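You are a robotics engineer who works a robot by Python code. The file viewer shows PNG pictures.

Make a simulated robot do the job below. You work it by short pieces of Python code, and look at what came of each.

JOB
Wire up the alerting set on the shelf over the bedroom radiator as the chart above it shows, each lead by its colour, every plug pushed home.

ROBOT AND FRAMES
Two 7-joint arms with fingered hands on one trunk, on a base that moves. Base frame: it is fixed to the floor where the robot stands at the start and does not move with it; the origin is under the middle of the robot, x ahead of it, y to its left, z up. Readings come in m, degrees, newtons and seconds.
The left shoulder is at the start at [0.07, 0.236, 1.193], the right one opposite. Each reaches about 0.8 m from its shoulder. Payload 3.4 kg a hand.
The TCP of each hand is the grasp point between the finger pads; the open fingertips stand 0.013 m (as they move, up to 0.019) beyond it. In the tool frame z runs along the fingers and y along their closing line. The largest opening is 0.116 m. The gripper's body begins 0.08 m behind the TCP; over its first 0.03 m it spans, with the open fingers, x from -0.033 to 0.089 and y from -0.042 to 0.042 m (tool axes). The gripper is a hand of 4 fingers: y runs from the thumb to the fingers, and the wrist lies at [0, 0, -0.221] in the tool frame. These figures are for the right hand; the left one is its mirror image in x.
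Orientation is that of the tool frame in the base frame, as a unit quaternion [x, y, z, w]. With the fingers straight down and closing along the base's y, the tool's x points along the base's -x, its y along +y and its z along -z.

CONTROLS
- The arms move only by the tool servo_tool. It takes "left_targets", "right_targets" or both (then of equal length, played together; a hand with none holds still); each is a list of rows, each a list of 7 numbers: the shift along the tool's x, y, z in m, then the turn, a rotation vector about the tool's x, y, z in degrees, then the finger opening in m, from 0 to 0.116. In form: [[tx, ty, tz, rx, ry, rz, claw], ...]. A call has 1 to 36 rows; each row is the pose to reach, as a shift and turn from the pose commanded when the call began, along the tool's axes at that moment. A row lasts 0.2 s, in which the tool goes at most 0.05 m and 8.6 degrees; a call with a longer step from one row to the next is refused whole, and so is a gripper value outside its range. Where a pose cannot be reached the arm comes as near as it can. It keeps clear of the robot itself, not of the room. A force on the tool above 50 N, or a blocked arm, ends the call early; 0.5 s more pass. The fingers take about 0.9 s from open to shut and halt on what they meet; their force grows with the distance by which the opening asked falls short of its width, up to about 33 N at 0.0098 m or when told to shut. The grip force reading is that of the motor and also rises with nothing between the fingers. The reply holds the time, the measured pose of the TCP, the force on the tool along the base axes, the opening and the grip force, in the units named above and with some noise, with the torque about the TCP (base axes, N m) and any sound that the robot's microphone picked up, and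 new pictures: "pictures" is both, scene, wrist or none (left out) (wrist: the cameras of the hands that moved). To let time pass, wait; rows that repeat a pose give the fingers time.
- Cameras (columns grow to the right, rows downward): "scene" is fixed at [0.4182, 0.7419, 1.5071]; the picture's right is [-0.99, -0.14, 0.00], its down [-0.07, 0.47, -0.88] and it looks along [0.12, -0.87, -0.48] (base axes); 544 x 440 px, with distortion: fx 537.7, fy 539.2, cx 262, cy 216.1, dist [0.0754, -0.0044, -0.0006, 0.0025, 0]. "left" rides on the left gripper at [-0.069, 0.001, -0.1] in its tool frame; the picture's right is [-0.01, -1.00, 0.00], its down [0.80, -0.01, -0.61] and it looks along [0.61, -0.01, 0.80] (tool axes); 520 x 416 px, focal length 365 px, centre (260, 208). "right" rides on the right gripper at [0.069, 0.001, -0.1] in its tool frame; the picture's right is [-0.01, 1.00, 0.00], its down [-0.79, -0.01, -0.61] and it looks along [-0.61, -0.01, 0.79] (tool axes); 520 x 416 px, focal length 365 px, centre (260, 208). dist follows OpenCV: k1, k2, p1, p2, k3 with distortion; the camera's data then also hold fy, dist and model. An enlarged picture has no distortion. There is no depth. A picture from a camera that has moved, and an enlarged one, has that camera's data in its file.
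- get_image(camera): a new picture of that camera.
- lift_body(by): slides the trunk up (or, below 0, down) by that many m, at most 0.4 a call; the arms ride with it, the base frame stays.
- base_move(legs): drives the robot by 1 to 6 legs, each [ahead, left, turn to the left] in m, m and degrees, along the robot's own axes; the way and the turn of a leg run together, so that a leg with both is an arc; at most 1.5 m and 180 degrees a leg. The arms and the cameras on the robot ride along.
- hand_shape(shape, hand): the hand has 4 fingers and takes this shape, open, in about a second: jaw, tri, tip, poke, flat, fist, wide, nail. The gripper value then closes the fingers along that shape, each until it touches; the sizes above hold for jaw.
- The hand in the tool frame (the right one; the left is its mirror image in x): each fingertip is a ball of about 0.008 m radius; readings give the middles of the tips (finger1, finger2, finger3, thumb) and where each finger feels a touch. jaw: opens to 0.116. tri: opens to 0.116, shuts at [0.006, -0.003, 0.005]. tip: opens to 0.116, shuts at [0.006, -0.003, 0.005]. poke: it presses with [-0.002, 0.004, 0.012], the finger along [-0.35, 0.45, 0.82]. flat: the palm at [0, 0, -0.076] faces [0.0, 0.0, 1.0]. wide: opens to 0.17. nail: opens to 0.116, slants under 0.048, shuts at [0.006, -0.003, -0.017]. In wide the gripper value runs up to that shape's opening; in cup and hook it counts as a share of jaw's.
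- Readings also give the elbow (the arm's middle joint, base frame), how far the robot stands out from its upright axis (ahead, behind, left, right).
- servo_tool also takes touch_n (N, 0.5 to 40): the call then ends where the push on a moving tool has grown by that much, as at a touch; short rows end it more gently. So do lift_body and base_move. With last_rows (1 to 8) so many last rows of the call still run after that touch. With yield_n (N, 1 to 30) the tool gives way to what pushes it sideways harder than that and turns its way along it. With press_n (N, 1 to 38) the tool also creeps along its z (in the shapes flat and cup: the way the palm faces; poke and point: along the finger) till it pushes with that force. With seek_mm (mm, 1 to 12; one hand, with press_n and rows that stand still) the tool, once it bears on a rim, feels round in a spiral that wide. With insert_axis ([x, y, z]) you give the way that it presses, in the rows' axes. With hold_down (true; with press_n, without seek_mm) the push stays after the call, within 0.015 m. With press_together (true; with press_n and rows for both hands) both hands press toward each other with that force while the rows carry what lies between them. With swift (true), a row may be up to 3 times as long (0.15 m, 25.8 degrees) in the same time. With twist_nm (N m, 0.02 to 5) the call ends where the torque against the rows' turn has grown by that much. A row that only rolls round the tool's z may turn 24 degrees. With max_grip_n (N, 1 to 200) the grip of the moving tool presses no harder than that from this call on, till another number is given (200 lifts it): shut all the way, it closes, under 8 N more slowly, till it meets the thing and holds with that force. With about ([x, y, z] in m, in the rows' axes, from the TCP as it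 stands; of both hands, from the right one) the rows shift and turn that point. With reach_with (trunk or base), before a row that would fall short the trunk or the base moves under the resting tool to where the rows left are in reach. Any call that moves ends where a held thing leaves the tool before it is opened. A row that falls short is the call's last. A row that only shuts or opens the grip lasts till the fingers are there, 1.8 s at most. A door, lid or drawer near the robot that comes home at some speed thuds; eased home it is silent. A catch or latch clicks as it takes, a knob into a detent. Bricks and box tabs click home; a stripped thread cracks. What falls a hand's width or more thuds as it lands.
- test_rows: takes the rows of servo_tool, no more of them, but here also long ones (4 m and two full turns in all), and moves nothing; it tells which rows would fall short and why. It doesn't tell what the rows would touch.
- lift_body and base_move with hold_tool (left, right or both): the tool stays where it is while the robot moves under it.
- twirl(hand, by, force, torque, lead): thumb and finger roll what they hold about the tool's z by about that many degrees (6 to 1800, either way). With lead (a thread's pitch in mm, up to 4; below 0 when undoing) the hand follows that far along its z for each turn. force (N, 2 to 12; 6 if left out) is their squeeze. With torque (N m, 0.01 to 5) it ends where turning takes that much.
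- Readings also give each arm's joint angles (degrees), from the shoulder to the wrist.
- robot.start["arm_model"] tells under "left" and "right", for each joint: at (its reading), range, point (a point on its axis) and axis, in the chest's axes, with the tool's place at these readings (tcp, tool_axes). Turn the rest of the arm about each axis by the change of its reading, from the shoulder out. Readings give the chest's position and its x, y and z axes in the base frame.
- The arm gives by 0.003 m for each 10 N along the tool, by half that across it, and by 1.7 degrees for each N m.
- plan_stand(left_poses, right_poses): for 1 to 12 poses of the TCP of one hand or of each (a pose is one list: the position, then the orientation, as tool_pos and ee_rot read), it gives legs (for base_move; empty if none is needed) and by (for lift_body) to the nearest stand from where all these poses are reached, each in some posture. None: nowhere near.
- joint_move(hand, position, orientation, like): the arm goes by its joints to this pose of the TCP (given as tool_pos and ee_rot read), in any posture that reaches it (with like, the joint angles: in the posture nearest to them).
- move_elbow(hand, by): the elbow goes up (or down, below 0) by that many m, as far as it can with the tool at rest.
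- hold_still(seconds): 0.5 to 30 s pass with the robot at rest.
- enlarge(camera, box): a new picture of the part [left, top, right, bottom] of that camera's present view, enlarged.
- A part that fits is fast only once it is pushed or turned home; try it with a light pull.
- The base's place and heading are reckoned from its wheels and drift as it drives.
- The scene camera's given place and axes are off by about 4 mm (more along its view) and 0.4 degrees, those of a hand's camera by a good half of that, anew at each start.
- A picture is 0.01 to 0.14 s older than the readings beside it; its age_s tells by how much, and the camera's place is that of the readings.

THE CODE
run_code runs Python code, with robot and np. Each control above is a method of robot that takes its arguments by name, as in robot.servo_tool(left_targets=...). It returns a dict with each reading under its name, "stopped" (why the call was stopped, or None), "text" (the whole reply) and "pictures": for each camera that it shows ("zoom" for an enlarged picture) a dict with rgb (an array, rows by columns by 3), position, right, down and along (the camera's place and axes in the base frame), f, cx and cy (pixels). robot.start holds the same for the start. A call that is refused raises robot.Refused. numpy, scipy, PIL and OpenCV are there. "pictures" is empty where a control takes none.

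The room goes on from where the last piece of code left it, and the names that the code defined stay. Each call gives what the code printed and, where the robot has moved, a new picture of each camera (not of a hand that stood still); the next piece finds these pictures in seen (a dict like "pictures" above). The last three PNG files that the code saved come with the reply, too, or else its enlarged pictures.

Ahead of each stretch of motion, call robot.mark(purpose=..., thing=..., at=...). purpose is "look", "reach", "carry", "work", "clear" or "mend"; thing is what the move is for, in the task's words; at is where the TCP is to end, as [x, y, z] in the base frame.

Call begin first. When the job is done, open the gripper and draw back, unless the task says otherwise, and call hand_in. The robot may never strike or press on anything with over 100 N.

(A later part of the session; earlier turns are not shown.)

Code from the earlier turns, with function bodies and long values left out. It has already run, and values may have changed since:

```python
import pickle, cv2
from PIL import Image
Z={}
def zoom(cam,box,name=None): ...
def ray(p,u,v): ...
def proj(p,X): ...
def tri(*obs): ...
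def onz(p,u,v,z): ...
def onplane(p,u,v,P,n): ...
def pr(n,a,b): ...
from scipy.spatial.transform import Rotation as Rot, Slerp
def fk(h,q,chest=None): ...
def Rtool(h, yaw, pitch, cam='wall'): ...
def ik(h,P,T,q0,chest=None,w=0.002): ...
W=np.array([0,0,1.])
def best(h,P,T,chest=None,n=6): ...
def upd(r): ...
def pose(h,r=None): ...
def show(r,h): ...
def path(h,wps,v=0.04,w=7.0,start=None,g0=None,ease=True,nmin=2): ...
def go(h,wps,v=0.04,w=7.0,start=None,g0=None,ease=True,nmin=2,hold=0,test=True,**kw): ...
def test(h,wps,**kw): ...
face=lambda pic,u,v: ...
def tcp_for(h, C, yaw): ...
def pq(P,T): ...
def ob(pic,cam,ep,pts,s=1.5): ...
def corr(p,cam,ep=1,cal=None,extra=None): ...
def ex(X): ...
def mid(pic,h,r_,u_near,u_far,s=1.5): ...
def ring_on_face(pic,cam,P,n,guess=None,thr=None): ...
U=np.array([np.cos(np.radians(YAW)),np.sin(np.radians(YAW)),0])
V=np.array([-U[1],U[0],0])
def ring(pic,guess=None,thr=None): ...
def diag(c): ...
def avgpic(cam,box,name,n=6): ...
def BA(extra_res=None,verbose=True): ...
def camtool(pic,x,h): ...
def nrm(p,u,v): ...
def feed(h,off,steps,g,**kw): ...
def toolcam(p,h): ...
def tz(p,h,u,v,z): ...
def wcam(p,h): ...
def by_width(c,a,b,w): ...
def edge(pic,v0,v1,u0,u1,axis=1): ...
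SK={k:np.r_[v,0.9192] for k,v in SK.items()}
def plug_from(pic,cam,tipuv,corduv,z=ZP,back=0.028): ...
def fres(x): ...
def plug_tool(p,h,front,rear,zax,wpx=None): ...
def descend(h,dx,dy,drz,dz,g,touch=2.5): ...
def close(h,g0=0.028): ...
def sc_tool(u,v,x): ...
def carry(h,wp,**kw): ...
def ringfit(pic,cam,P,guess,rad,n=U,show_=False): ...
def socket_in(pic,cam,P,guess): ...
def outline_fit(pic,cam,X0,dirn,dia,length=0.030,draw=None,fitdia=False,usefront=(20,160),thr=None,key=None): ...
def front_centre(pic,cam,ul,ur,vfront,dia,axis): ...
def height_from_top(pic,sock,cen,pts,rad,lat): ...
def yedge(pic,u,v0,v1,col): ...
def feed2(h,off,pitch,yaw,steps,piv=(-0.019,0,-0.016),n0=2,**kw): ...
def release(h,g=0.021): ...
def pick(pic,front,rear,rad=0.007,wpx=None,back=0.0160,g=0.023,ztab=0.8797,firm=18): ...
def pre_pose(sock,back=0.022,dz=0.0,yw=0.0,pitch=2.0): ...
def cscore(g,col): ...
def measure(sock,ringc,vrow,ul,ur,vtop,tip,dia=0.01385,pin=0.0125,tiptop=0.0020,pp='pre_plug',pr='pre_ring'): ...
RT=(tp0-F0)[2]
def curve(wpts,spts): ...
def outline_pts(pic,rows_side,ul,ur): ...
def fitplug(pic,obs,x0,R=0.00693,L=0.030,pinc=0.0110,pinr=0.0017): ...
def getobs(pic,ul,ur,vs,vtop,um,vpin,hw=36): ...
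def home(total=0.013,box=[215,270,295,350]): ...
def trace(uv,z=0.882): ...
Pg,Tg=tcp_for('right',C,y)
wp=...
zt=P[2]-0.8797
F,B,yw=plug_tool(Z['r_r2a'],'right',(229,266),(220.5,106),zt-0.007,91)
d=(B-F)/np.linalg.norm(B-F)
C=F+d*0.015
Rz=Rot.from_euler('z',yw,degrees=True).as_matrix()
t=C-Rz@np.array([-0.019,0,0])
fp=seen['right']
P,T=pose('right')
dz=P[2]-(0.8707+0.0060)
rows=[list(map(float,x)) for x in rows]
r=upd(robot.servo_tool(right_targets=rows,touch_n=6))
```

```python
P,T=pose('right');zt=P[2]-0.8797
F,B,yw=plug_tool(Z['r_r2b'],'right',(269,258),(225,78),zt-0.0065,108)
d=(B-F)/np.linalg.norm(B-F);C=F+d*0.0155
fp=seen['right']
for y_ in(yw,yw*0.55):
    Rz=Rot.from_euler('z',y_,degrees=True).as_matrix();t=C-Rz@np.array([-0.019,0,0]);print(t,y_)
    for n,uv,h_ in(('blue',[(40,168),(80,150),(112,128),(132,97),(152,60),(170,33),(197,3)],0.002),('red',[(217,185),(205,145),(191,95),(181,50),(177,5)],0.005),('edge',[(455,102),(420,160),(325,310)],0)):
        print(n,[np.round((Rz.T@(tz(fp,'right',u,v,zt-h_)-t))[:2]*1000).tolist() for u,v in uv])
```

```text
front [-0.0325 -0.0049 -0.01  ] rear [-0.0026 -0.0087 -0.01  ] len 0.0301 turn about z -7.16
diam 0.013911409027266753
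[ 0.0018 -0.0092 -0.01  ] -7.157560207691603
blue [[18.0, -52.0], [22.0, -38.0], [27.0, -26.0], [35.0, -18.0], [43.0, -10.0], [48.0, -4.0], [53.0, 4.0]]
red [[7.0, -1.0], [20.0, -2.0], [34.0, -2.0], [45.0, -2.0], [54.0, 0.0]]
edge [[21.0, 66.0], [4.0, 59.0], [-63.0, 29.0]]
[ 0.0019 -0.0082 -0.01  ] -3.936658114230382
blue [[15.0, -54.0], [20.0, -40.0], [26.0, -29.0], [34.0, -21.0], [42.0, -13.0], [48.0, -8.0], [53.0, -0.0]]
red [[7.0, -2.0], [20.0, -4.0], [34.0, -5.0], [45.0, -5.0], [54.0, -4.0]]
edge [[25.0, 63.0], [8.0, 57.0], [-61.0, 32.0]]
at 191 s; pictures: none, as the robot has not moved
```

```python
yw=-6.5;Rz=Rot.from_euler('z',yw,degrees=True).as_matrix();t=C-Rz@np.array([-0.019,0,0])
rows=[[t[0]*f,t[1]*f,z,0,0,yw*f,0.023] for f,z in((0.4,0),(0.8,0.0005),(1,0.0015))]+[[t[0],t[1],0.0025+0.001*i,0,0,yw,0.023] for i in range(9)]
rows=[list(map(float,x)) for x in rows]
robot.mark(purpose='reach',thing='red lead, plug for VIBREUR',at=[*map(float,(P+T@t)[:2]),0.871])
r=upd(robot.servo_tool(right_targets=rows,touch_n=2.5));show(r,'right')
p=zoom('right',[150,60,350,340],'r_r2w3')
if r['stopped'] and r['right_tool_pos'][2]<0.8735:
    r=upd(robot.servo_tool(right_targets=[[0,0,0,0,0,0,0.0]],max_grip_n=5,press_n=3));show(r,'right')
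    r=upd(robot.servo_tool(right_targets=[[0,0,0,0,0,0,0.0]]*2,max_grip_n=14));show(r,'right')
    p=zoom('right',[200,200,320,340],'r_r2g');R_r2g=r
```

```text
t 193.2 stopped stopped in row 9 (right hand): the force on the tool changed by as much as was asked; the commanded pose now lies on the row's line, as far along as the tool got | pos [0.4116 0.0579 0.8711] z [-0.0053 -0.0035 -1.    ] y [-0.9718 -0.2359  0.006 ] F [0.2, 0.8, 2.4] M [0.03, -0.01, 0.0] open 0.0228 grip 0.1
   tips [[0.0189, 0.0196, -0.0174], [-0.0196, 0.0193, -0.0168], [-0.0187, -0.0193, -0.0168], [0.0189, -0.0194, -0.0171]] q [76.5, 13.7, -107.2, 124.1, 67.6, -81.1, -79.5] chest [0.1772, 0.0512, 1.2231]
   > right_touch: [-, [-0.0206, 0.0171, -0.0078], [-0.0198, -0.0171, -0.0083], [0.017, -0.0168, -0.008]]
   > right joints allow a turn about the tool's z of: [280.0, -100.0]
   > stops so far: 1
   > stopped in row 9 (right hand): the force on the tool changed by as much as was asked; the commanded pose now lies on the row's line, as far along as the tool got
t 194.1 stopped None | pos [0.4113 0.0584 0.8715] z [-0.004  -0.0019 -1.    ] y [-0.9718 -0.2359  0.0044] F [-0.7, -0.3, 1.0] M [0.04, -0.02, 0.05] open 0.0042 grip 0.1
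   tips [[0.0189, 0.0101, -0.0167], [-0.0193, 0.0138, -0.017], [-0.0194, -0.0134, -0.0177], [0.0186, -0.0096, -0.0168]] q [76.5, 13.6, -107.1, 124.0, 67.7, -81.1, -79.5] chest [0.1771, 0.0509, 1.2232]
   > right_touch: [-, [-0.0188, 0.0082, -0.0147], [-0.0188, -0.0094, -0.013], -]
   > right joints allow a turn about the tool's z of: [280.0, -100.0]
   > stops so far: 1
t 195.2 stopped None | pos [0.4116 0.0584 0.871 ] z [-0.0053 -0.0035 -1.    ] y [-0.9718 -0.2359  0.006 ] F [-0.5, 0.1, 0.5] M [0.01, -0.01, -0.01] open 0.0019 grip 13.8
   tips [[0.0187, 0.0079, -0.0169], [-0.0188, 0.0127, -0.0185], [-0.019, -0.0121, -0.0184], [0.019, -0.0073, -0.0168]] q [76.5, 13.6, -107.2, 123.9, 67.7, -81.1, -79.5] chest [0.1772, 0.0511, 1.2231]
   > right_mean force: [0.3, 0.05, 2.12]
   > right_touch: [-, [-0.0182, 0.0071, -0.0173], [-0.0193, -0.0063, -0.0171], -]
   > right joints allow a turn about the tool's z of: [280.0, -100.0]
   > stops so far: 1
at 195 s; pictures: scene, right, 275_zoom.png, 278_zoom.png
```

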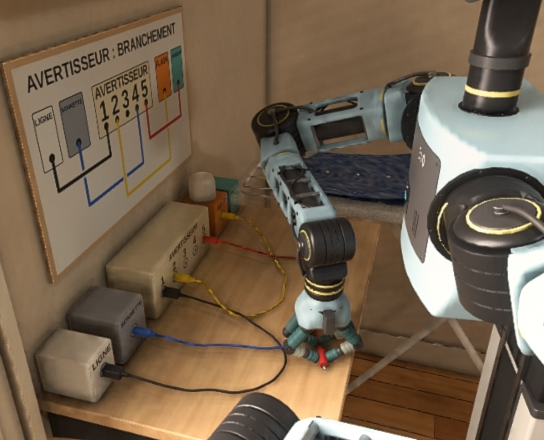

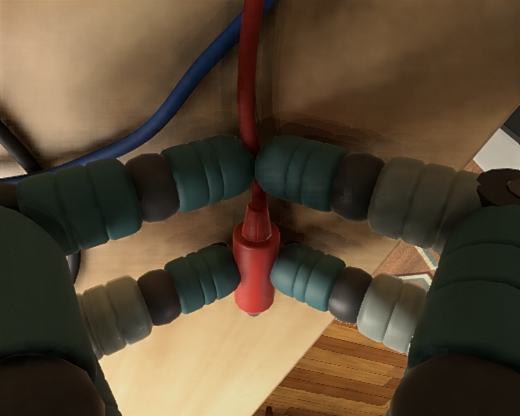

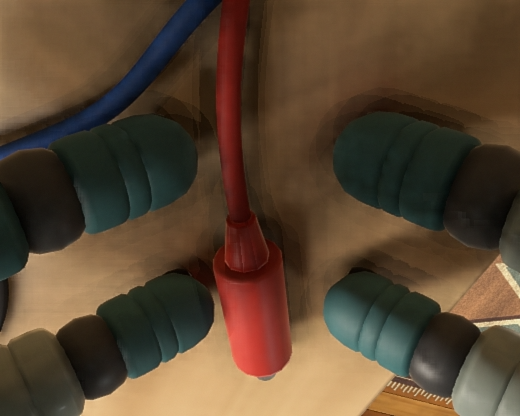

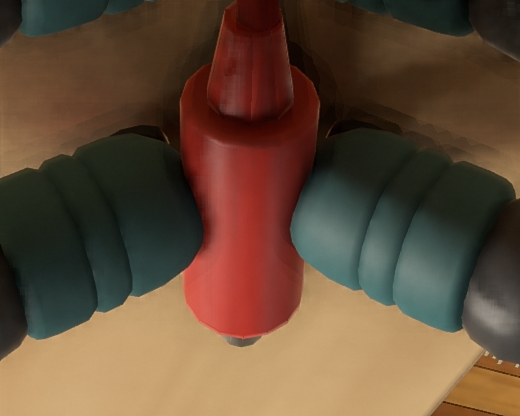

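```python
F,B,yw=plug_tool(Z['r_r2g'],'right',(243.5,293),(249.5,102),-0.016,120)
P,T=pose('right')
Pn,Tn=pre_pose('VIB',0.020,yw=yw,pitch=2.5,dz=-0.001);print(Pn)
robot.mark(purpose='carry',thing='red lead, plug to VIBREUR',at=list(Pn+0.02*U))
wp=[(P+[0,0,0.022],T,0.0),(np.array([0.47,0.02,0.912]),Rtool('right',80,0,'robot'),0.0),(np.array([0.525,-0.08,0.918]),Rtool('right',42,0,'robot'),0.0),(np.array([0.54,-0.23,0.922]),Rtool('right',5,1,'robot'),0.0)]
wp2=[(np.array([0.55,-0.34,0.920]),Tn,0.0),(Pn-0.012*U+0.003*W,Tn,0.0),(Pn,Tn,0.0)]
t=test('right',wp+wp2,v=0.026,g0=0)
if 'every row is in reach' in t['text']:
    r=go('right',wp,v=0.026,g0=0.0)
    p=zoom('scene',[200,205,380,375],'s_all6')
```

```text
front [-0.0336 -0.0009 -0.016 ] rear [-0.004   0.0003 -0.016 ] len 0.0296 turn about z 2.27
diam 0.013974599251823767
[ 0.5815 -0.396   0.9046]
24 rows: every row is in reach
right fingertips at the last pose, as now bent (base frame): [[0.565, -0.385, 0.921], [0.603, -0.385, 0.924], [0.6, -0.409, 0.923], [0.563, -0.4, 0.921]]
t 199.8 stopped None | pos [ 0.541  -0.2295  0.9223] z [ 0.0218  0.005  -0.9998] y [-0.0899  0.9959  0.003 ] F [0.2, 0.6, 0.0] M [0.01, -0.01, -0.02] open 0.0019 grip 14.6
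   tips [[0.0187, 0.0079, -0.0169], [-0.0188, 0.0127, -0.0185], [-0.019, -0.0121, -0.0184], [0.019, -0.0073, -0.0168]] q [79.4, 77.9, -94.8, 128.8, 77.7, -78.6, -43.0] chest [0.177, 0.0496, 1.2218]
   > right_touch: [-, [-0.0169, 0.0075, -0.0173], [-0.0187, -0.0071, -0.0168], -]
   > right joints allow a turn about the tool's z of: [210.0, -130.0]
   > stops so far: 1
at 200 s; pictures: scene, right, 282_zoom.png
```

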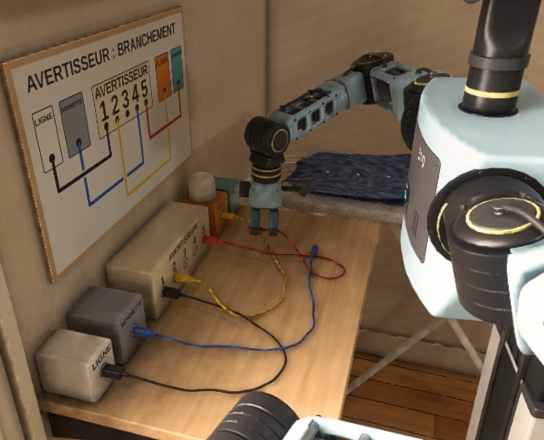

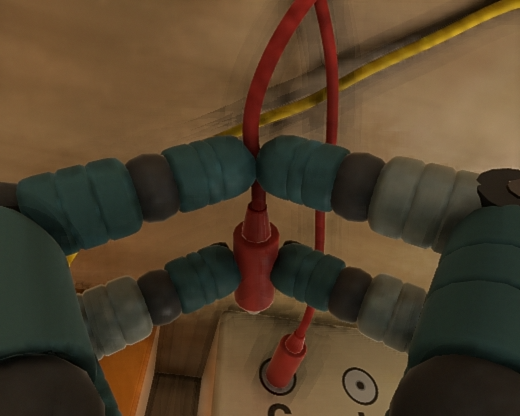

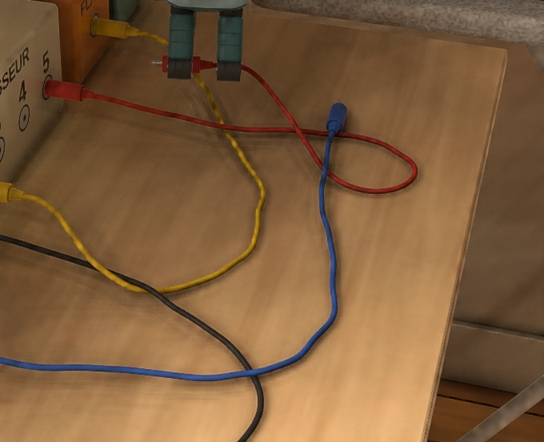

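```python
r=carry('right',wp2,v=0.022)
p=zoom('right',[200,200,320,340],'pre_plug')
p=zoom('right',[218,298,298,368],'pre_ring')
p=zoom('scene',[205,165,285,235],'pre_scene')
```

```text
t 202.4 stopped None | pos [ 0.583  -0.3951  0.9056] z [ 0.0397 -0.0064 -0.9992] y [ 0.1198  0.9928 -0.0016] F [-0.1, 0.5, -0.4] M [-0.04, 0.0, 0.0] open 0.0019 grip 13.7
   tips [[0.0187, 0.0079, -0.0169], [-0.0188, 0.0127, -0.0185], [-0.019, -0.0121, -0.0184], [0.019, -0.0073, -0.0168]] q [75.6, 87.2, -91.9, 104.8, 83.9, -72.3, -64.5] chest [0.177, 0.0492, 1.2218]
   > right_touch: [-, [-0.0173, 0.0055, -0.017], [-0.0192, -0.0073, -0.017], -]
   > right joints allow a turn about the tool's z of: [230.0, -100.0]
   > stops so far: 1
at 203 s; pictures: scene, right, 285_zoom.png, 286_zoom.png, 287_zoom.png
```

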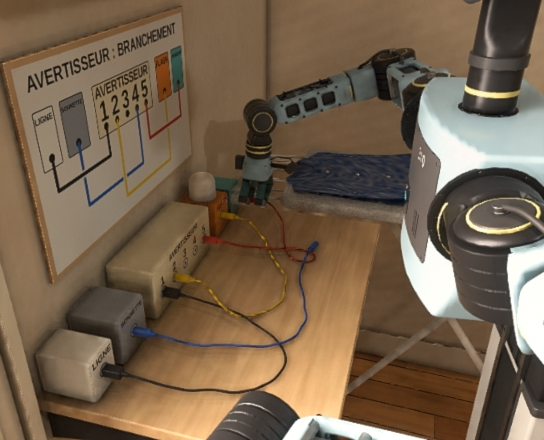

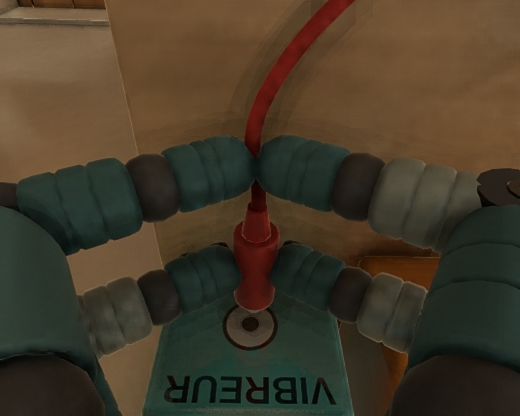

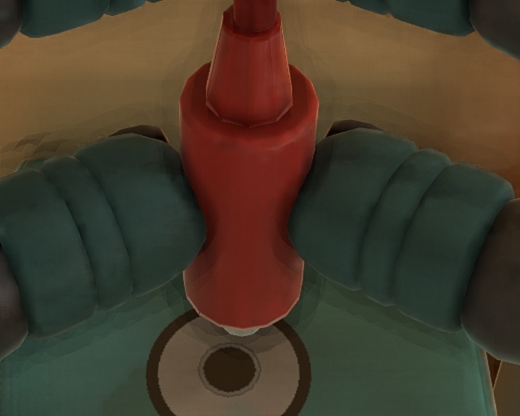

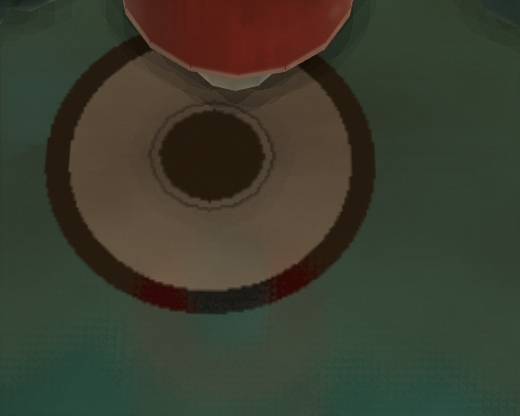

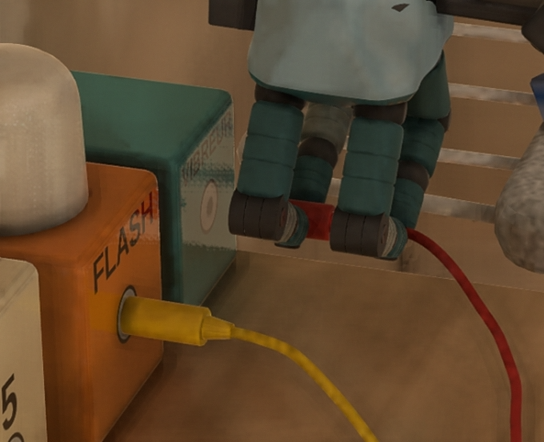

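```python
p=Z['pre_plug']
vp=edge(p,332,342,236,244,0);print('pin edge',vp)
S,F,f,t=measure('VIB',(212,156),275,184,303,328,(240,vp),pin=0.008,tiptop=RT)
B=onz(corr(p,'right'),249,102,F[2]);print('plug yaw',np.degrees(np.arctan2(*(F-B)[[1,0]])))
ps=Z['pre_scene']
pts=[(u,yedge(ps,u,190,214,'r')) for u in(296,304,314,322,329)];print(pts)
C,d,n=ringfit(ps,'scene',SK['VIB'],(209,208),0.0106);print(C,d,n,proj(corr(ps,'scene'),C))
print(height_from_top(ps,'VIB',proj(corr(ps,'scene'),C)+[1.1,0.1],pts,0.007,f[1]/1000))
Image.fromarray(cv2.resize(np.clip(ps['rgb'][150:290,170:390]*1.8,0,255).astype(np.uint8),None,fx=4,fy=4,interpolation=cv2.INTER_CUBIC)).save('cmp.png')
```

```text
pin edge 335.66498744562375
socket [ 0.6325 -0.4048  0.9208] ring on plane 21.31 inliers 73
edges 182.8 302.4 327.6 | front [-19.8    1.6    0.34] | tip [-11.8    1.37   0.24] | pitch -0.7
plug yaw -9.084531619569239
[(296, np.float64(199.61688311688312)), (304, np.float64(200.57615230460922)), (314, np.float64(201.6727115716753)), (322, np.float64(202.64134275618375)), (329, np.float64(204.36910994764398))]
[ 0.6338 -0.4043  0.9198] 0.021902376224347674 20 [208.9287 206.0899]
(array([ 0.6336, -0.4055,  0.9191]), [(np.float64(-34.1), np.float64(0.79)), (np.float64(-37.3), np.float64(0.85)), (np.float64(-41.3), np.float64(0.97)), (np.float64(-44.5), np.float64(1.02)), (np.float64(-47.3), np.float64(0.7))])
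at 203 s; pictures: cmp.png
```

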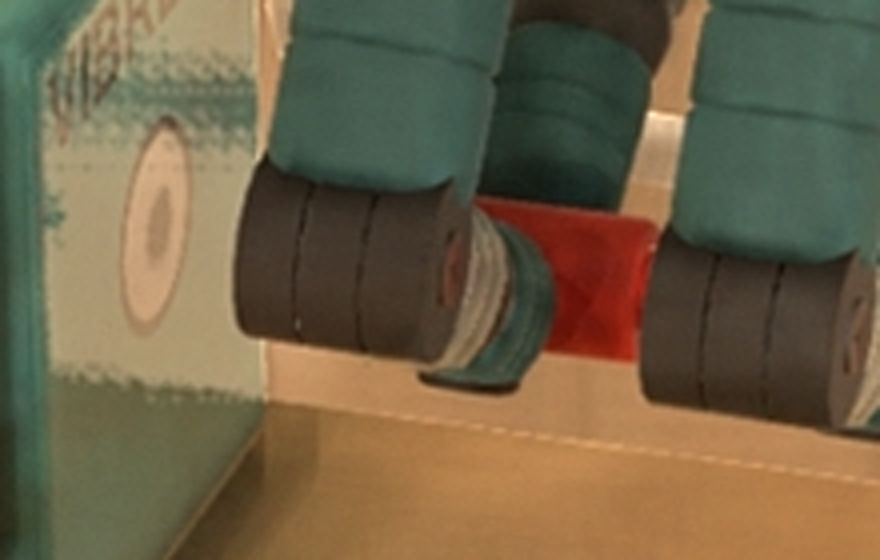

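```python
robot.mark(purpose='work',thing='red plug into VIBREUR',at=list(pose('right')[0]+0.020*U))
r=feed2('right',-0.0015*V-0.0005*W,0.7,0,[0.003,0.003,0.002]+[0.0015]*8,touch_n=3.5)
p=zoom('right',[215,270,295,350],'in1')
```

```text
t 205.0 stopped stopped in row 9 (right hand): the force on the tool changed by as much as was asked; the commanded pose now lies on the row's line, as far along as the tool got | pos [ 0.5954 -0.3989  0.9046] z [ 0.0575 -0.0095 -0.9983] y [ 0.1199  0.9928 -0.0025] F [-1.1, 0.2, 0.0] M [-0.04, -0.06, 0.04] open 0.0019 grip 13.6
   tips [[0.0187, 0.0079, -0.0169], [-0.0188, 0.0127, -0.0185], [-0.019, -0.0121, -0.0184], [0.019, -0.0073, -0.0168]] q [75.3, 85.4, -91.5, 102.3, 83.7, -71.5, -65.1] chest [0.1768, 0.0493, 1.2218]
   > right_touch: [-, [-0.0183, 0.0057, -0.0177], [-0.0191, -0.0077, -0.0172], -]
   > right joints allow a turn about the tool's z of: [230.0, -100.0]
   > stops so far: 1
   > stopped in row 9 (right hand): the force on the tool changed by as much as was asked; the commanded pose now lies on the row's line, as far along as the tool got
   moved u,v,w mm [12.8 -1.8 -1. ] F uvw [-1.1  0.   0. ]
at 205 s; pictures: scene, right, 290_zoom.png
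```

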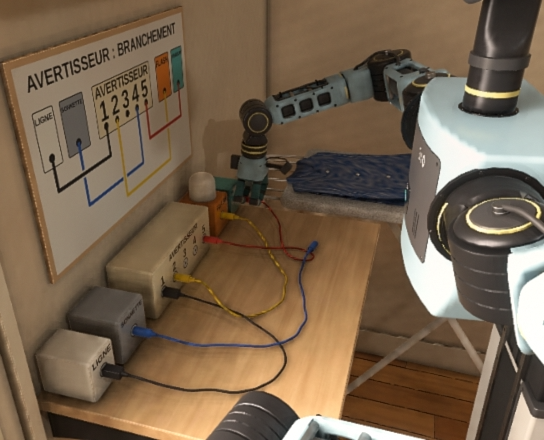

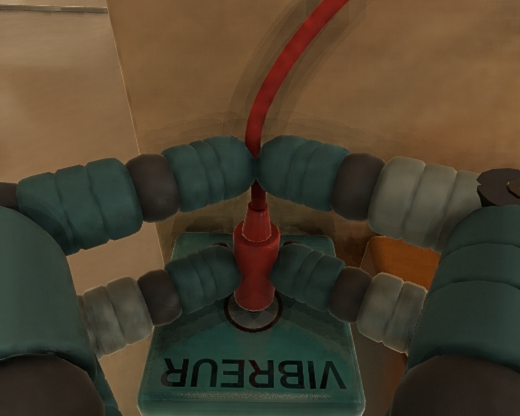

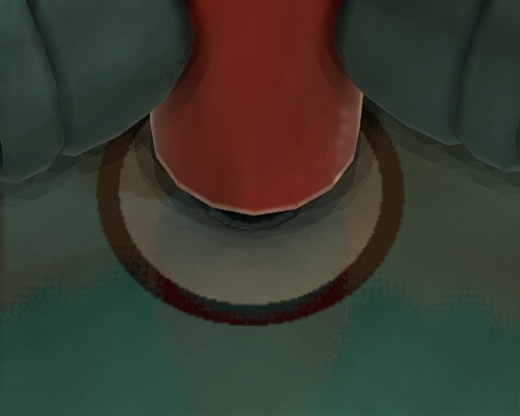

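```python
r=home(0.012)
p=zoom('scene',[275,222,345,282],'s_blue6')
```

```text
t 207.4 stopped None | pos [ 0.6021 -0.4     0.9045] z [ 0.0575 -0.0094 -0.9983] y [ 0.1179  0.993  -0.0026] F [-11.1, 3.5, 0.7] M [-0.05, -0.22, 0.01] open 0.0019 grip 13.7
   tips [[0.0187, 0.0079, -0.0169], [-0.0188, 0.0127, -0.0185], [-0.019, -0.0121, -0.0184], [0.019, -0.0073, -0.0168]] q [75.3, 83.6, -91.1, 99.8, 84.0, -71.9, -65.9] chest [0.1742, 0.0503, 1.2211]
   > right_mean force: [-10.67, 3.18, 0.53]
   > right_touch: [-, [-0.018, 0.0072, -0.0175], [-0.019, -0.0074, -0.0178], -]
   > right joints allow a turn about the tool's z of: [230.0, -100.0]
   > heard: snap
   > stops so far: 1
   moved u,v,w mm [ 6.8 -0.  -0.1] F uvw [-11.    1.5   0.5]
t 208.3 stopped None | pos [ 0.6023 -0.4005  0.9044] z [ 0.0575 -0.0094 -0.9983] y [ 0.1179  0.993  -0.0026] F [2.8, 1.3, 1.2] M [-0.01, 0.02, 0.04] open 0.0019 grip 14.5
   tips [[0.0187, 0.0079, -0.0169], [-0.0188, 0.0127, -0.0185], [-0.019, -0.0121, -0.0184], [0.019, -0.0073, -0.0168]] q [75.1, 84.5, -90.9, 100.9, 83.9, -71.8, -65.7] chest [0.1785, 0.0484, 1.2212]
   > right_mean force: [0.34, 0.98, 0.93]
   > right_touch: [-, [-0.018, 0.0063, -0.0162], [-0.0193, -0.0068, -0.0174], -]
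   > right joints allow a turn about the tool's z of: [230.0, -100.0]
   > stops so far: 1
   moved u,v,w mm [ 0.3 -0.5 -0.1] F uvw [0.2 1.  0.9]
at 208 s; pictures: scene, right, 293_zoom.png, 295_zoom.png, 296_zoom.png
```

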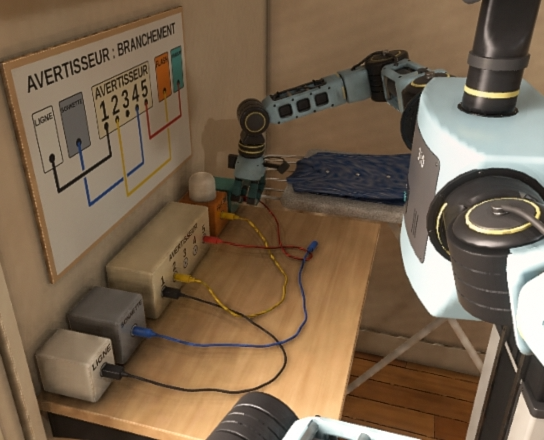

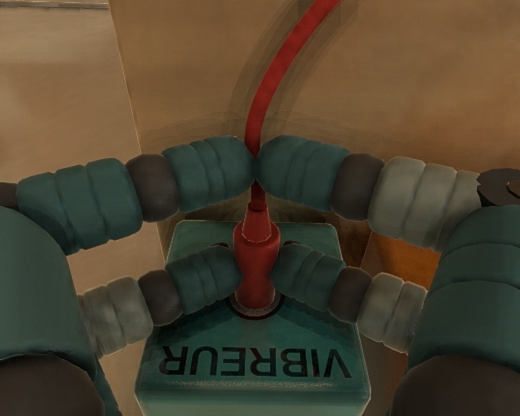

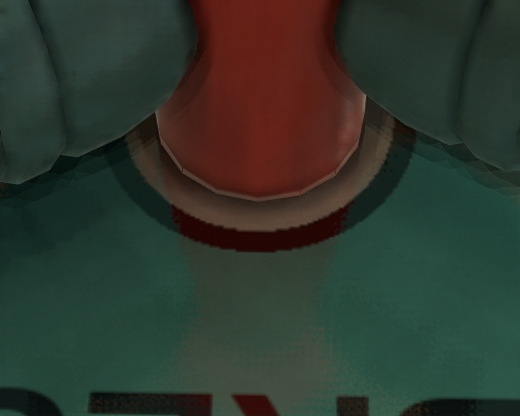

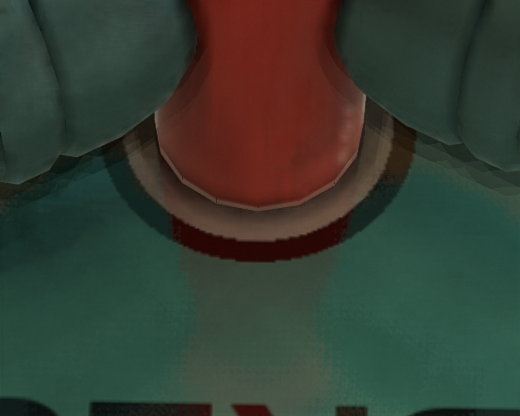

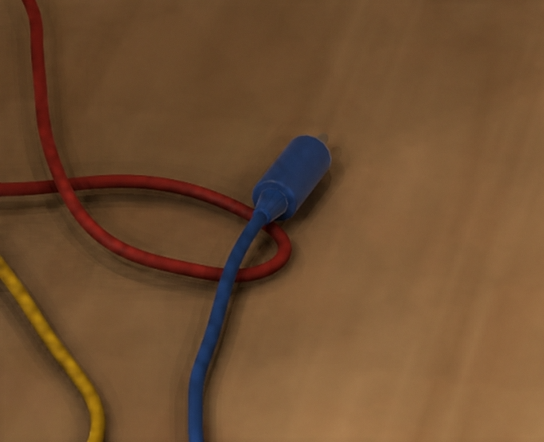

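```python
r=feed2('right',np.zeros(3),0,0,[-0.0007,0,0])
p=zoom('right',[215,270,295,350],'in4')
c=corr(Z['s_blue6'],'scene')
a=onz(c,311,152,0.8867);b=onz(c,273,201,0.889);d=(a-b);print(a,b,np.linalg.norm(d),np.degrees(np.arctan2(d[1],d[0])))
y=np.degrees(np.arctan2(d[1],d[0]));C=a-d/np.linalg.norm(d)*0.015
Pg,Tg=tcp_for('right',C,y);print(Pg)
for n,z,uv in(('red',0.882,[(60,186),(130,181),(190,190),(235,207),(270,226),(285,248),(270,268),(230,275),(170,265),(110,243)]),('blue',0.887,[(260,218),(240,250),(225,290),(205,355)])):
    X=np.array([onz(c,u,v,z) for u,v in uv]);print(n,np.round(((X-Pg)@Tg)[:,:2]*1000).tolist())
P,T=pose('right')
wp=[(P+[0,0,0.026]-0.010*U,T,0.021),(np.array([0.52,-0.31,0.935]),Rtool('right',-55,0,'robot'),0.023),(np.r_[Pg[:2]+[0.005,-0.005],0.922],Tg,0.023),(np.r_[Pg[:2],0.895],Tg,0.023)]
t=test('right',wp,v=0.035,g0=0.021)
t2=robot.test_rows(right_targets=path('right',wp+[(np.r_[Pg[:2]-0.03*Tg[:2,1],0.871],Tg,0.023)],v=0.035,g0=0.021));print(t2['text'])
```

```text
t 209.0 stopped None | pos [ 0.6019 -0.4006  0.9044] z [ 0.0555 -0.0093 -0.9984] y [ 0.1179  0.993  -0.0027] F [5.8, 0.2, 1.2] M [-0.01, 0.05, 0.05] open 0.0019 grip 14.3
   tips [[0.0187, 0.0079, -0.0169], [-0.0188, 0.0127, -0.0185], [-0.019, -0.0121, -0.0184], [0.019, -0.0073, -0.0168]] q [75.1, 84.6, -90.9, 101.0, 83.9, -71.9, -65.7] chest [0.178, 0.0491, 1.2221]
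   > right_mean force: [4.79, 1.47, 1.16]
   > right_touch: [-, [-0.0178, 0.0066, -0.0163], [-0.019, -0.0073, -0.0167], -]
   > right joints allow a turn about the tool's z of: [230.0, -100.0]
   > stops so far: 1
   moved u,v,w mm [-0.4 -0.2  0. ] F uvw [4.5 2.2 1.2]
[ 0.4327 -0.2774  0.8867] [ 0.4422 -0.2448  0.889 ] 0.034022649202285496 -106.34575295250434
[ 0.4422 -0.2448  0.8927]
red [[7.0, 64.0], [-4.0, 46.0], [-6.0, 28.0], [-3.0, 13.0], [3.0, -0.0], [12.0, -8.0], [24.0, -8.0], [32.0, 1.0], [34.0, 19.0], [30.0, 39.0]]
blue [[7.0, 1.0], [26.0, 1.0], [47.0, -2.0], [79.0, -9.0]]
18 rows: right hand would fall short: row 16, 17, 18 (row 16: joint 4 at its end (1 is at the shoulder); short by 0.01 m and 5.0 degrees; the last pose is in reach with the trunk moved by 0.05 m; with reach_with the robot looks for a place from which the rows are in reach)
right fingertips at the last pose, as now bent (base frame): [[0.452, -0.229, 0.911], [0.445, -0.266, 0.912], [0.422, -0.259, 0.912], [0.438, -0.224, 0.911]]
right hand would fall short: row 16, 17, 18, 19 (row 16: joint 4 at its end (1 is at the shoulder); short by 0.012 m and 5.0 degrees; the last pose is in reach with the trunk moved by 0.05 m; with reach_with the robot looks for a place from which the rows are in reach)
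right fingertips at the last pose, as now bent (base frame): [[0.423, -0.22, 0.887], [0.417, -0.258, 0.888], [0.394, -0.251, 0.888], [0.409, -0.216, 0.887]]
at 209 s; pictures: scene, 299_zoom.png
```

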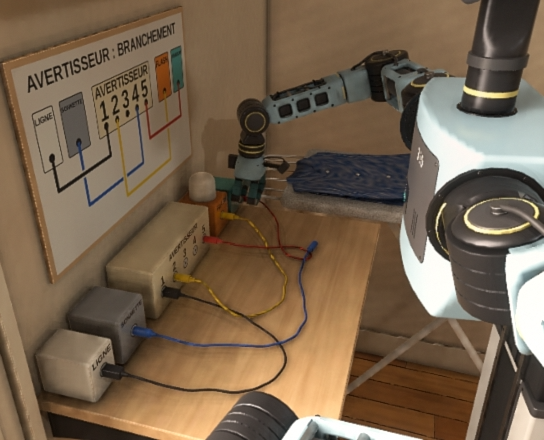

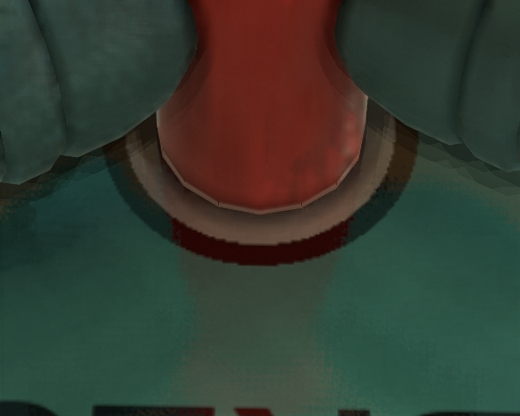

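```python
P,T=pose('right')
robot.mark(purpose='clear',thing='red plug in VIBREUR',at=list(P+[0,0,0.028]-0.010*U))
r=release('right')
P,T=pose('right')
r=go('right',[(P+[0,0,0.020]-0.003*U,T,0.021),(P+[0,0,0.032]-0.012*U,T,0.022)],v=0.02,g0=0.021)
robot.mark(purpose='reach',thing='blue lead, plug for AVERTISSEUR 4',at=[*map(float,Pg[:2]),0.877])
r=upd(robot.base_move(legs=[[-0.09,0,0]]));show(r,'right');print(r['robot x, y, heading'])
if r['stopped'] is None:
    wp=[(np.r_[Pg[:2]+[0.005,-0.01],0.925],Tg,0.023),(np.r_[Pg[:2],0.897],Tg,0.023)]
    t=test('right',wp,v=0.035,w=8)
    if 'every row is in reach' in t['text']:
        r=go('right',wp,v=0.035,w=8,hold=1)
        p=zoom('right',[150,40,370,320],'r_b2w')
        p=zoom('right',[190,150,330,310],'r_b2a')
```

```text
t 211.2 stopped None | pos [ 0.5999 -0.4002  0.9034] z [ 0.0556 -0.0073 -0.9984] y [ 0.1178  0.993  -0.0007] F [-0.2, -0.7, -0.5] M [0.0, -0.03, 0.02] open 0.0216 grip 0.1
   tips [[0.0195, 0.0188, -0.0176], [-0.0189, 0.0191, -0.0168], [-0.0189, -0.0181, -0.0164], [0.0193, -0.0186, -0.0185]] q [75.0, 84.5, -90.9, 100.9, 83.9, -71.8, -65.6] chest [0.1774, 0.049, 1.2216]
   > right_mean force: [-0.42, 0.51, 0.27]
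   > right joints allow a turn about the tool's z of: [230.0, -100.0]
   > stops so far: 1
t 212.6 stopped None | pos [ 0.5893 -0.3984  0.9361] z [ 0.0556 -0.0073 -0.9984] y [ 0.1178  0.993  -0.0007] F [-0.1, -0.4, 0.3] M [-0.02, -0.01, 0.02] open 0.0215 grip 0.1
   tips [[0.0195, 0.0188, -0.0176], [-0.0189, 0.0191, -0.0168], [-0.0189, -0.0181, -0.0164], [0.0193, -0.0186, -0.0185]] q [77.0, 88.4, -88.1, 105.8, 85.0, -76.5, -65.1] chest [0.1773, 0.049, 1.2216]
   > right joints allow a turn about the tool's z of: [230.0, -100.0]
   > stops so far: 1
t 214.2 stopped None | pos [ 0.4971 -0.3991  0.9359] z [ 0.0556 -0.0073 -0.9984] y [ 0.1198  0.9928 -0.0006] F [-0.3, 0.7, -0.4] M [0.01, -0.02, 0.03] open 0.0215 grip 0.0
   tips [[0.0195, 0.0188, -0.0176], [-0.0189, 0.0191, -0.0168], [-0.0189, -0.0181, -0.0164], [0.0193, -0.0186, -0.0185]] q [77.0, 88.4, -88.1, 105.7, 85.0, -76.5, -65.1] chest [0.0852, 0.0487, 1.2232]
   > stops so far: 1
[0.0861, 0.049, 0.2]
15 rows: every row is in reach
right fingertips at the last pose, as now bent (base frame): [[0.467, -0.231, 0.914], [0.457, -0.268, 0.913], [0.42, -0.257, 0.913], [0.431, -0.221, 0.914]]
t 217.8 stopped None | pos [ 0.444  -0.2454  0.8961] z [ 0.0016  0.0012 -1.    ] y [ 0.9592 -0.2827  0.0012] F [-0.3, -0.3, 0.1] M [0.0, 0.03, 0.02] open 0.0235 grip 0.2
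   tips [[0.019, 0.0204, -0.0171], [-0.0199, 0.0193, -0.0171], [-0.0195, -0.0193, -0.0175], [0.0195, -0.0197, -0.0186]] q [73.5, 79.4, -93.4, 127.2, 75.3, -76.4, 66.2] chest [0.088, 0.049, 1.2202]
   > right joints allow a turn about the tool's z of: [100.0, -230.0]
   > stops so far: 1
at 218 s; pictures: scene, right, left, 308_zoom.png, 309_zoom.png
```

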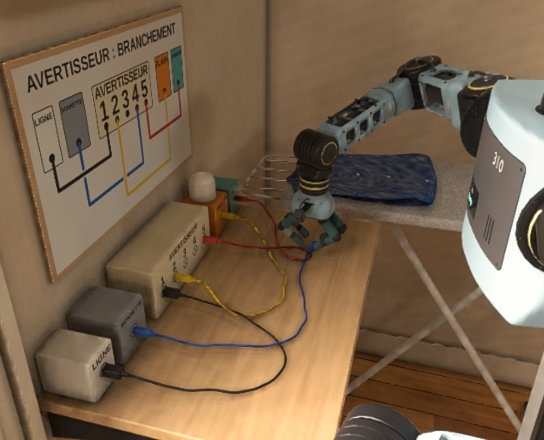

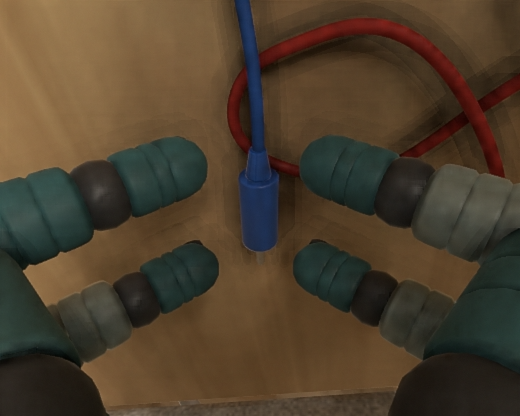

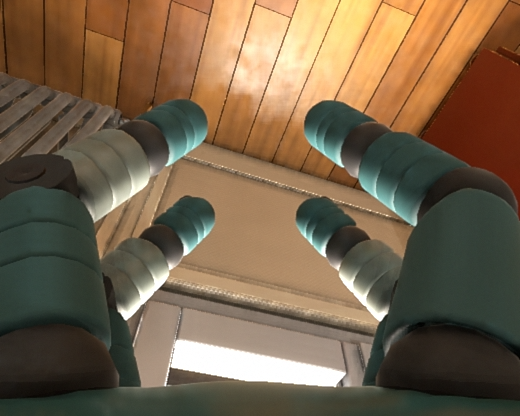

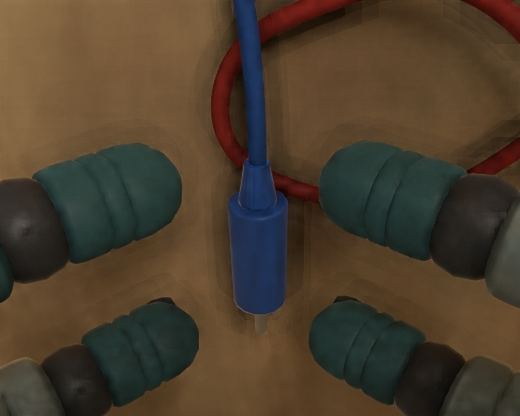

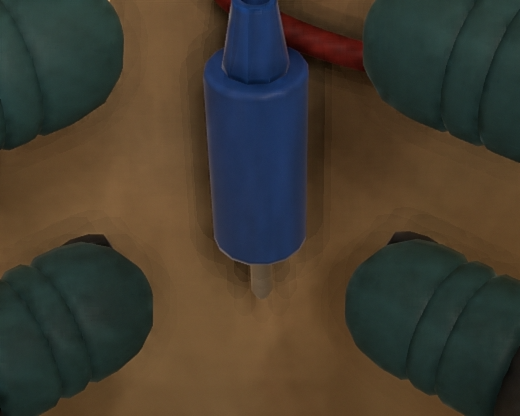

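```python
P,T=pose('right');zt=P[2]-0.8797
F,B,yw=plug_tool(Z['r_b2a'],'right',(260,238),(256,72),zt-0.007,91)
fp=seen['right']
for n,uv,h_ in(('red',[(298,170),(278,163),(245,143),(233,112),(240,80),(270,53),(320,33),(370,25),(420,40),(465,95)],0.003),('blue',[(258,145),(256,90),(249,40),(242,3)],0.008)):
    print(n,[np.round(tz(fp,'right',u,v,zt-h_)[:2]*1000).tolist() for u,v in uv])
cw=toolcam(fp,'right');cs=corr(Z['s_blue6'],'scene')
print('red heights',curve([(298,170),(278,163),(245,143),(270,53),(320,33),(370,25),(420,40)],[(60,186),(130,181),(190,190),(235,207),(270,226),(285,248),(270,268),(230,275),(170,265),(110,243),(70,200)]))
```

```text
front [-0.0303  0.0011  0.0094] rear [-0.0004  0.0009  0.0094] len 0.0299 turn about z -0.44
diam 0.013853015608853998
red [[0.0, 15.0], [3.0, 8.0], [11.0, -4.0], [22.0, -7.0], [32.0, -4.0], [40.0, 5.0], [45.0, 19.0], [47.0, 32.0], [43.0, 47.0], [27.0, 65.0]]
blue [[13.0, 1.0], [31.0, 1.0], [44.0, -1.0], [53.0, -3.0]]
red heights [[2, 14, 'h', np.float64(6.3)], [6, 7, 'h', np.float64(8.6)], [16, -3, 'h', np.float64(12.0)], [41, 5, 'h', np.float64(7.7)], [47, 17, 'h', np.float64(11.6)], [49, 29, 'h', np.float64(15.1)], [47, 39, 'h', np.float64(21.7)]]
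at 218 s; pictures: none, as the robot has not moved
```

```python
P,T=pose('right');dz=P[2]-(0.8707+0.0070)
rows=[[0.001,0,dz*0.4,0,0,0,0.023],[0.002,-0.001,dz*0.8,0,0,0,0.023],[0.002,-0.003,dz,0,0,0,0.023]]+[[0.002,-d,dz,0,0,0,0.023] for d in(0.008,0.015,0.023,0.031,0.037,0.041)]
rows=[list(map(float,x)) for x in rows]
t=robot.test_rows(right_targets=rows);print(t['text'])
if 'every row is in reach' in t['text']:
    robot.mark(purpose='work',thing='blue plug: slide it clear of the red loop',at=list(P+T@np.array(rows[-1][:3])))
    r=upd(robot.servo_tool(right_targets=rows,touch_n=6));show(r,'right')
    p=zoom('right',[180,40,400,340],'r_b2w2')
    p=zoom('right',[215,190,335,340],'r_b2b')
```

```text
every row is in reach
right fingertips at the last pose, as now bent (base frame): [[0.43, -0.218, 0.895], [0.419, -0.255, 0.895], [0.38, -0.244, 0.895], [0.391, -0.207, 0.896]]
t 220.6 stopped None | pos [ 0.4051 -0.23    0.8791] z [ 0.0016  0.0012 -1.    ] y [ 0.9592 -0.2827  0.0012] F [0.1, 0.4, 0.3] M [-0.01, 0.0, -0.01] open 0.0235 grip 0.1
   tips [[0.019, 0.0204, -0.0171], [-0.0199, 0.0193, -0.0171], [-0.0195, -0.0193, -0.0175], [0.0195, -0.0197, -0.0186]] q [69.3, 81.8, -95.3, 134.3, 69.1, -73.9, 72.1] chest [0.0878, 0.049, 1.2202]
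   > right joints allow a turn about the tool's z of: [100.0, -240.0]
   > stops so far: 1
at 221 s; pictures: scene, right, 313_zoom.png, 314_zoom.png
```

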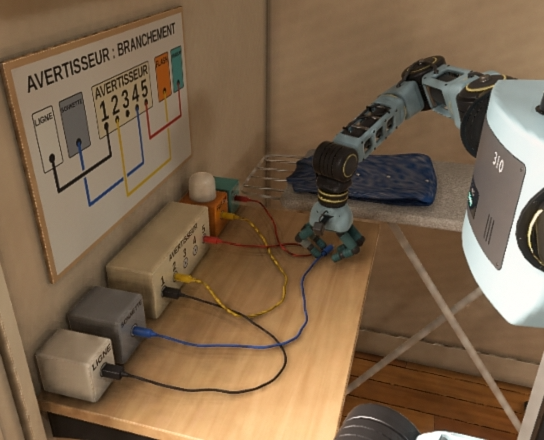

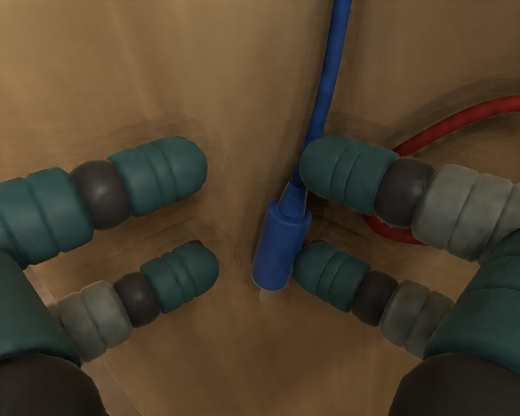

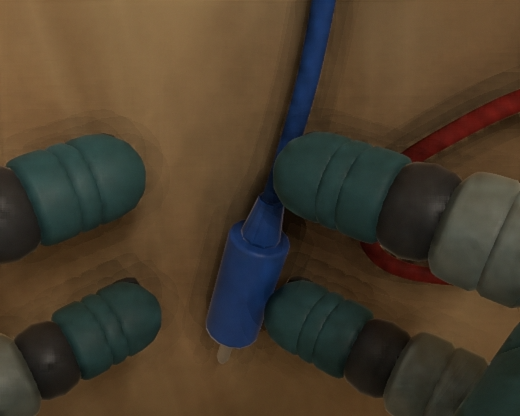

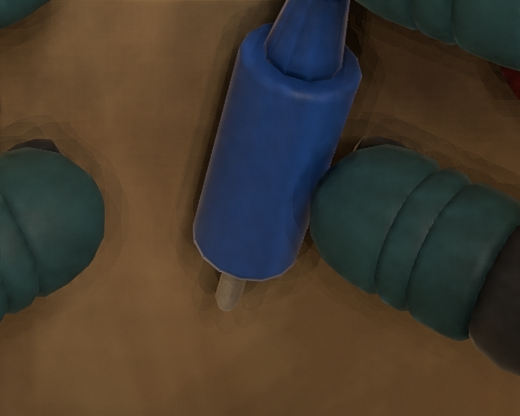

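```python
P,T=pose('right');zt=P[2]-0.8797
F,B,yw=plug_tool(Z['r_b2b'],'right',(248,240),(301,62),zt-0.007,108)
d=(B-F)/np.linalg.norm(B-F);C=F+d*0.0158
fp=seen['right']
for y_ in(yw,yw*0.7):
    Rz=Rot.from_euler('z',y_,degrees=True).as_matrix();t=C-Rz@np.array([-0.019,0,0]);print(t,y_)
    for n,uv,h_ in(('red',[(415,238),(385,232),(372,215),(378,185),(403,150),(440,130),(480,110)],0.002),('blue',[(300,178),(316,130),(328,75),(338,30)],0.004)):
        print(n,[np.round((Rz.T@(tz(fp,'right',u,v,zt-h_)-t))[:2]*1000).tolist() for u,v in uv])
```

```text
front [-0.0318  0.0049 -0.0076] rear [-0.0024  0.0107 -0.0076] len 0.0299 turn about z 11.07
diam 0.014066881452631677
[ 0.0023  0.0116 -0.0076] 11.067644704437704
red [[-12.0, 47.0], [-11.0, 35.0], [-5.0, 28.0], [7.0, 26.0], [20.0, 28.0], [28.0, 36.0], [35.0, 44.0]]
blue [[6.0, 1.0], [22.0, 1.0], [37.0, 0.0], [47.0, -1.0]]
[ 0.0025  0.0105 -0.0076] 7.747351293106393
red [[-14.0, 47.0], [-13.0, 36.0], [-6.0, 29.0], [5.0, 27.0], [18.0, 31.0], [26.0, 39.0], [32.0, 47.0]]
blue [[6.0, 2.0], [22.0, 4.0], [37.0, 3.0], [47.0, 3.0]]
at 221 s; pictures: none, as the robot has not moved
```

```python
yw=10.0;Rz=Rot.from_euler('z',yw,degrees=True).as_matrix();t=C-Rz@np.array([-0.019,0,0])-[0,0.0005,0]
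rows=[[t[0]*f,t[1]*f,z,0,0,yw*f,0.022] for f,z in((0.4,0),(0.8,0.001),(1,0.003))]+[[t[0],t[1],0.004+0.001*i,0,0,yw,0.022] for i in range(9)]
rows=[list(map(float,x)) for x in rows]
robot.mark(purpose='reach',thing='blue lead, plug for AVERTISSEUR 4',at=[*map(float,(P+T@t)[:2]),0.871])
r=upd(robot.servo_tool(right_targets=rows,touch_n=2.5));show(r,'right')
p=zoom('right',[170,60,390,340],'r_b2w3')
if r['stopped'] and r['right_tool_pos'][2]<0.8735:
    r=upd(robot.servo_tool(right_targets=[[0,0,0,0,0,0,0.0]],max_grip_n=5,press_n=3));show(r,'right')
    r=upd(robot.servo_tool(right_targets=[[0,0,0,0,0,0,0.0]]*2,max_grip_n=14));show(r,'right')
    p=zoom('right',[200,200,320,340],'r_b2g');R_b2g=r
```

```text
t 223.0 stopped stopped in row 9 (right hand): the force on the tool changed by as much as was asked; the commanded pose now lies on the row's line, as far along as the tool got | pos [ 0.4161 -0.2309  0.8717] z [-0.0034 -0.0021 -1.    ] y [ 0.8977 -0.4407 -0.0021] F [-0.1, -0.6, 2.4] M [0.03, 0.01, 0.03] open 0.021 grip 0.1
   tips [[0.019, 0.0188, -0.0167], [-0.0193, 0.0193, -0.0185], [-0.0188, -0.019, -0.0183], [0.019, -0.0194, -0.0167]] q [68.3, 79.6, -94.5, 131.2, 69.5, -73.6, 81.0] chest [0.0877, 0.0492, 1.2202]
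   > right_touch: [[0.0203, 0.016, -0.008], -, -, [0.0196, -0.017, -0.0074]]
   > right joints allow a turn about the tool's z of: [90.0, -250.0]
   > stops so far: 1
   > stopped in row 9 (right hand): the force on the tool changed by as much as was asked; the commanded pose now lies on the row's line, as far along as the tool got
t 223.8 stopped None | pos [ 0.4156 -0.2324  0.8721] z [-0.0034 -0.0021 -1.    ] y [ 0.8969 -0.4422 -0.0021] F [0.8, 0.0, 0.9] M [0.01, 0.03, 0.0] open 0.0038 grip 0.1
   tips [[0.0194, 0.0089, -0.017], [-0.0192, 0.0144, -0.0169], [-0.0199, -0.0138, -0.0169], [0.0193, -0.0084, -0.0166]] q [68.3, 79.7, -94.5, 131.2, 69.5, -73.7, 80.9] chest [0.0878, 0.0492, 1.2202]
   > right_touch: [[0.023, 0.0061, -0.0083], [-0.0183, 0.0065, -0.0165], [-0.018, -0.008, -0.0126], -]
   > right joints allow a turn about the tool's z of: [90.0, -250.0]
   > stops so far: 1
t 224.7 stopped None | pos [ 0.4156 -0.2322  0.8719] z [-0.0023 -0.0038 -1.    ] y [ 0.8957 -0.4447 -0.0004] F [-0.2, 0.8, 2.6] M [-0.04, -0.02, -0.03] open 0.0007 grip 14.2
   tips [[0.0185, 0.0059, -0.0175], [-0.0186, 0.0123, -0.0185], [-0.019, -0.0128, -0.018], [0.0186, -0.0052, -0.0179]] q [68.3, 79.6, -94.5, 131.2, 69.5, -73.7, 81.0] chest [0.0877, 0.0492, 1.2202]
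   > right_mean force: [-0.18, -0.42, 2.67]
   > right_touch: [-, [-0.0179, 0.0072, -0.0174], [-0.019, -0.0076, -0.0167], -]
   > right joints allow a turn about the tool's z of: [90.0, -250.0]
   > stops so far: 1
at 225 s; pictures: scene, right, 317_zoom.png, 320_zoom.png
```

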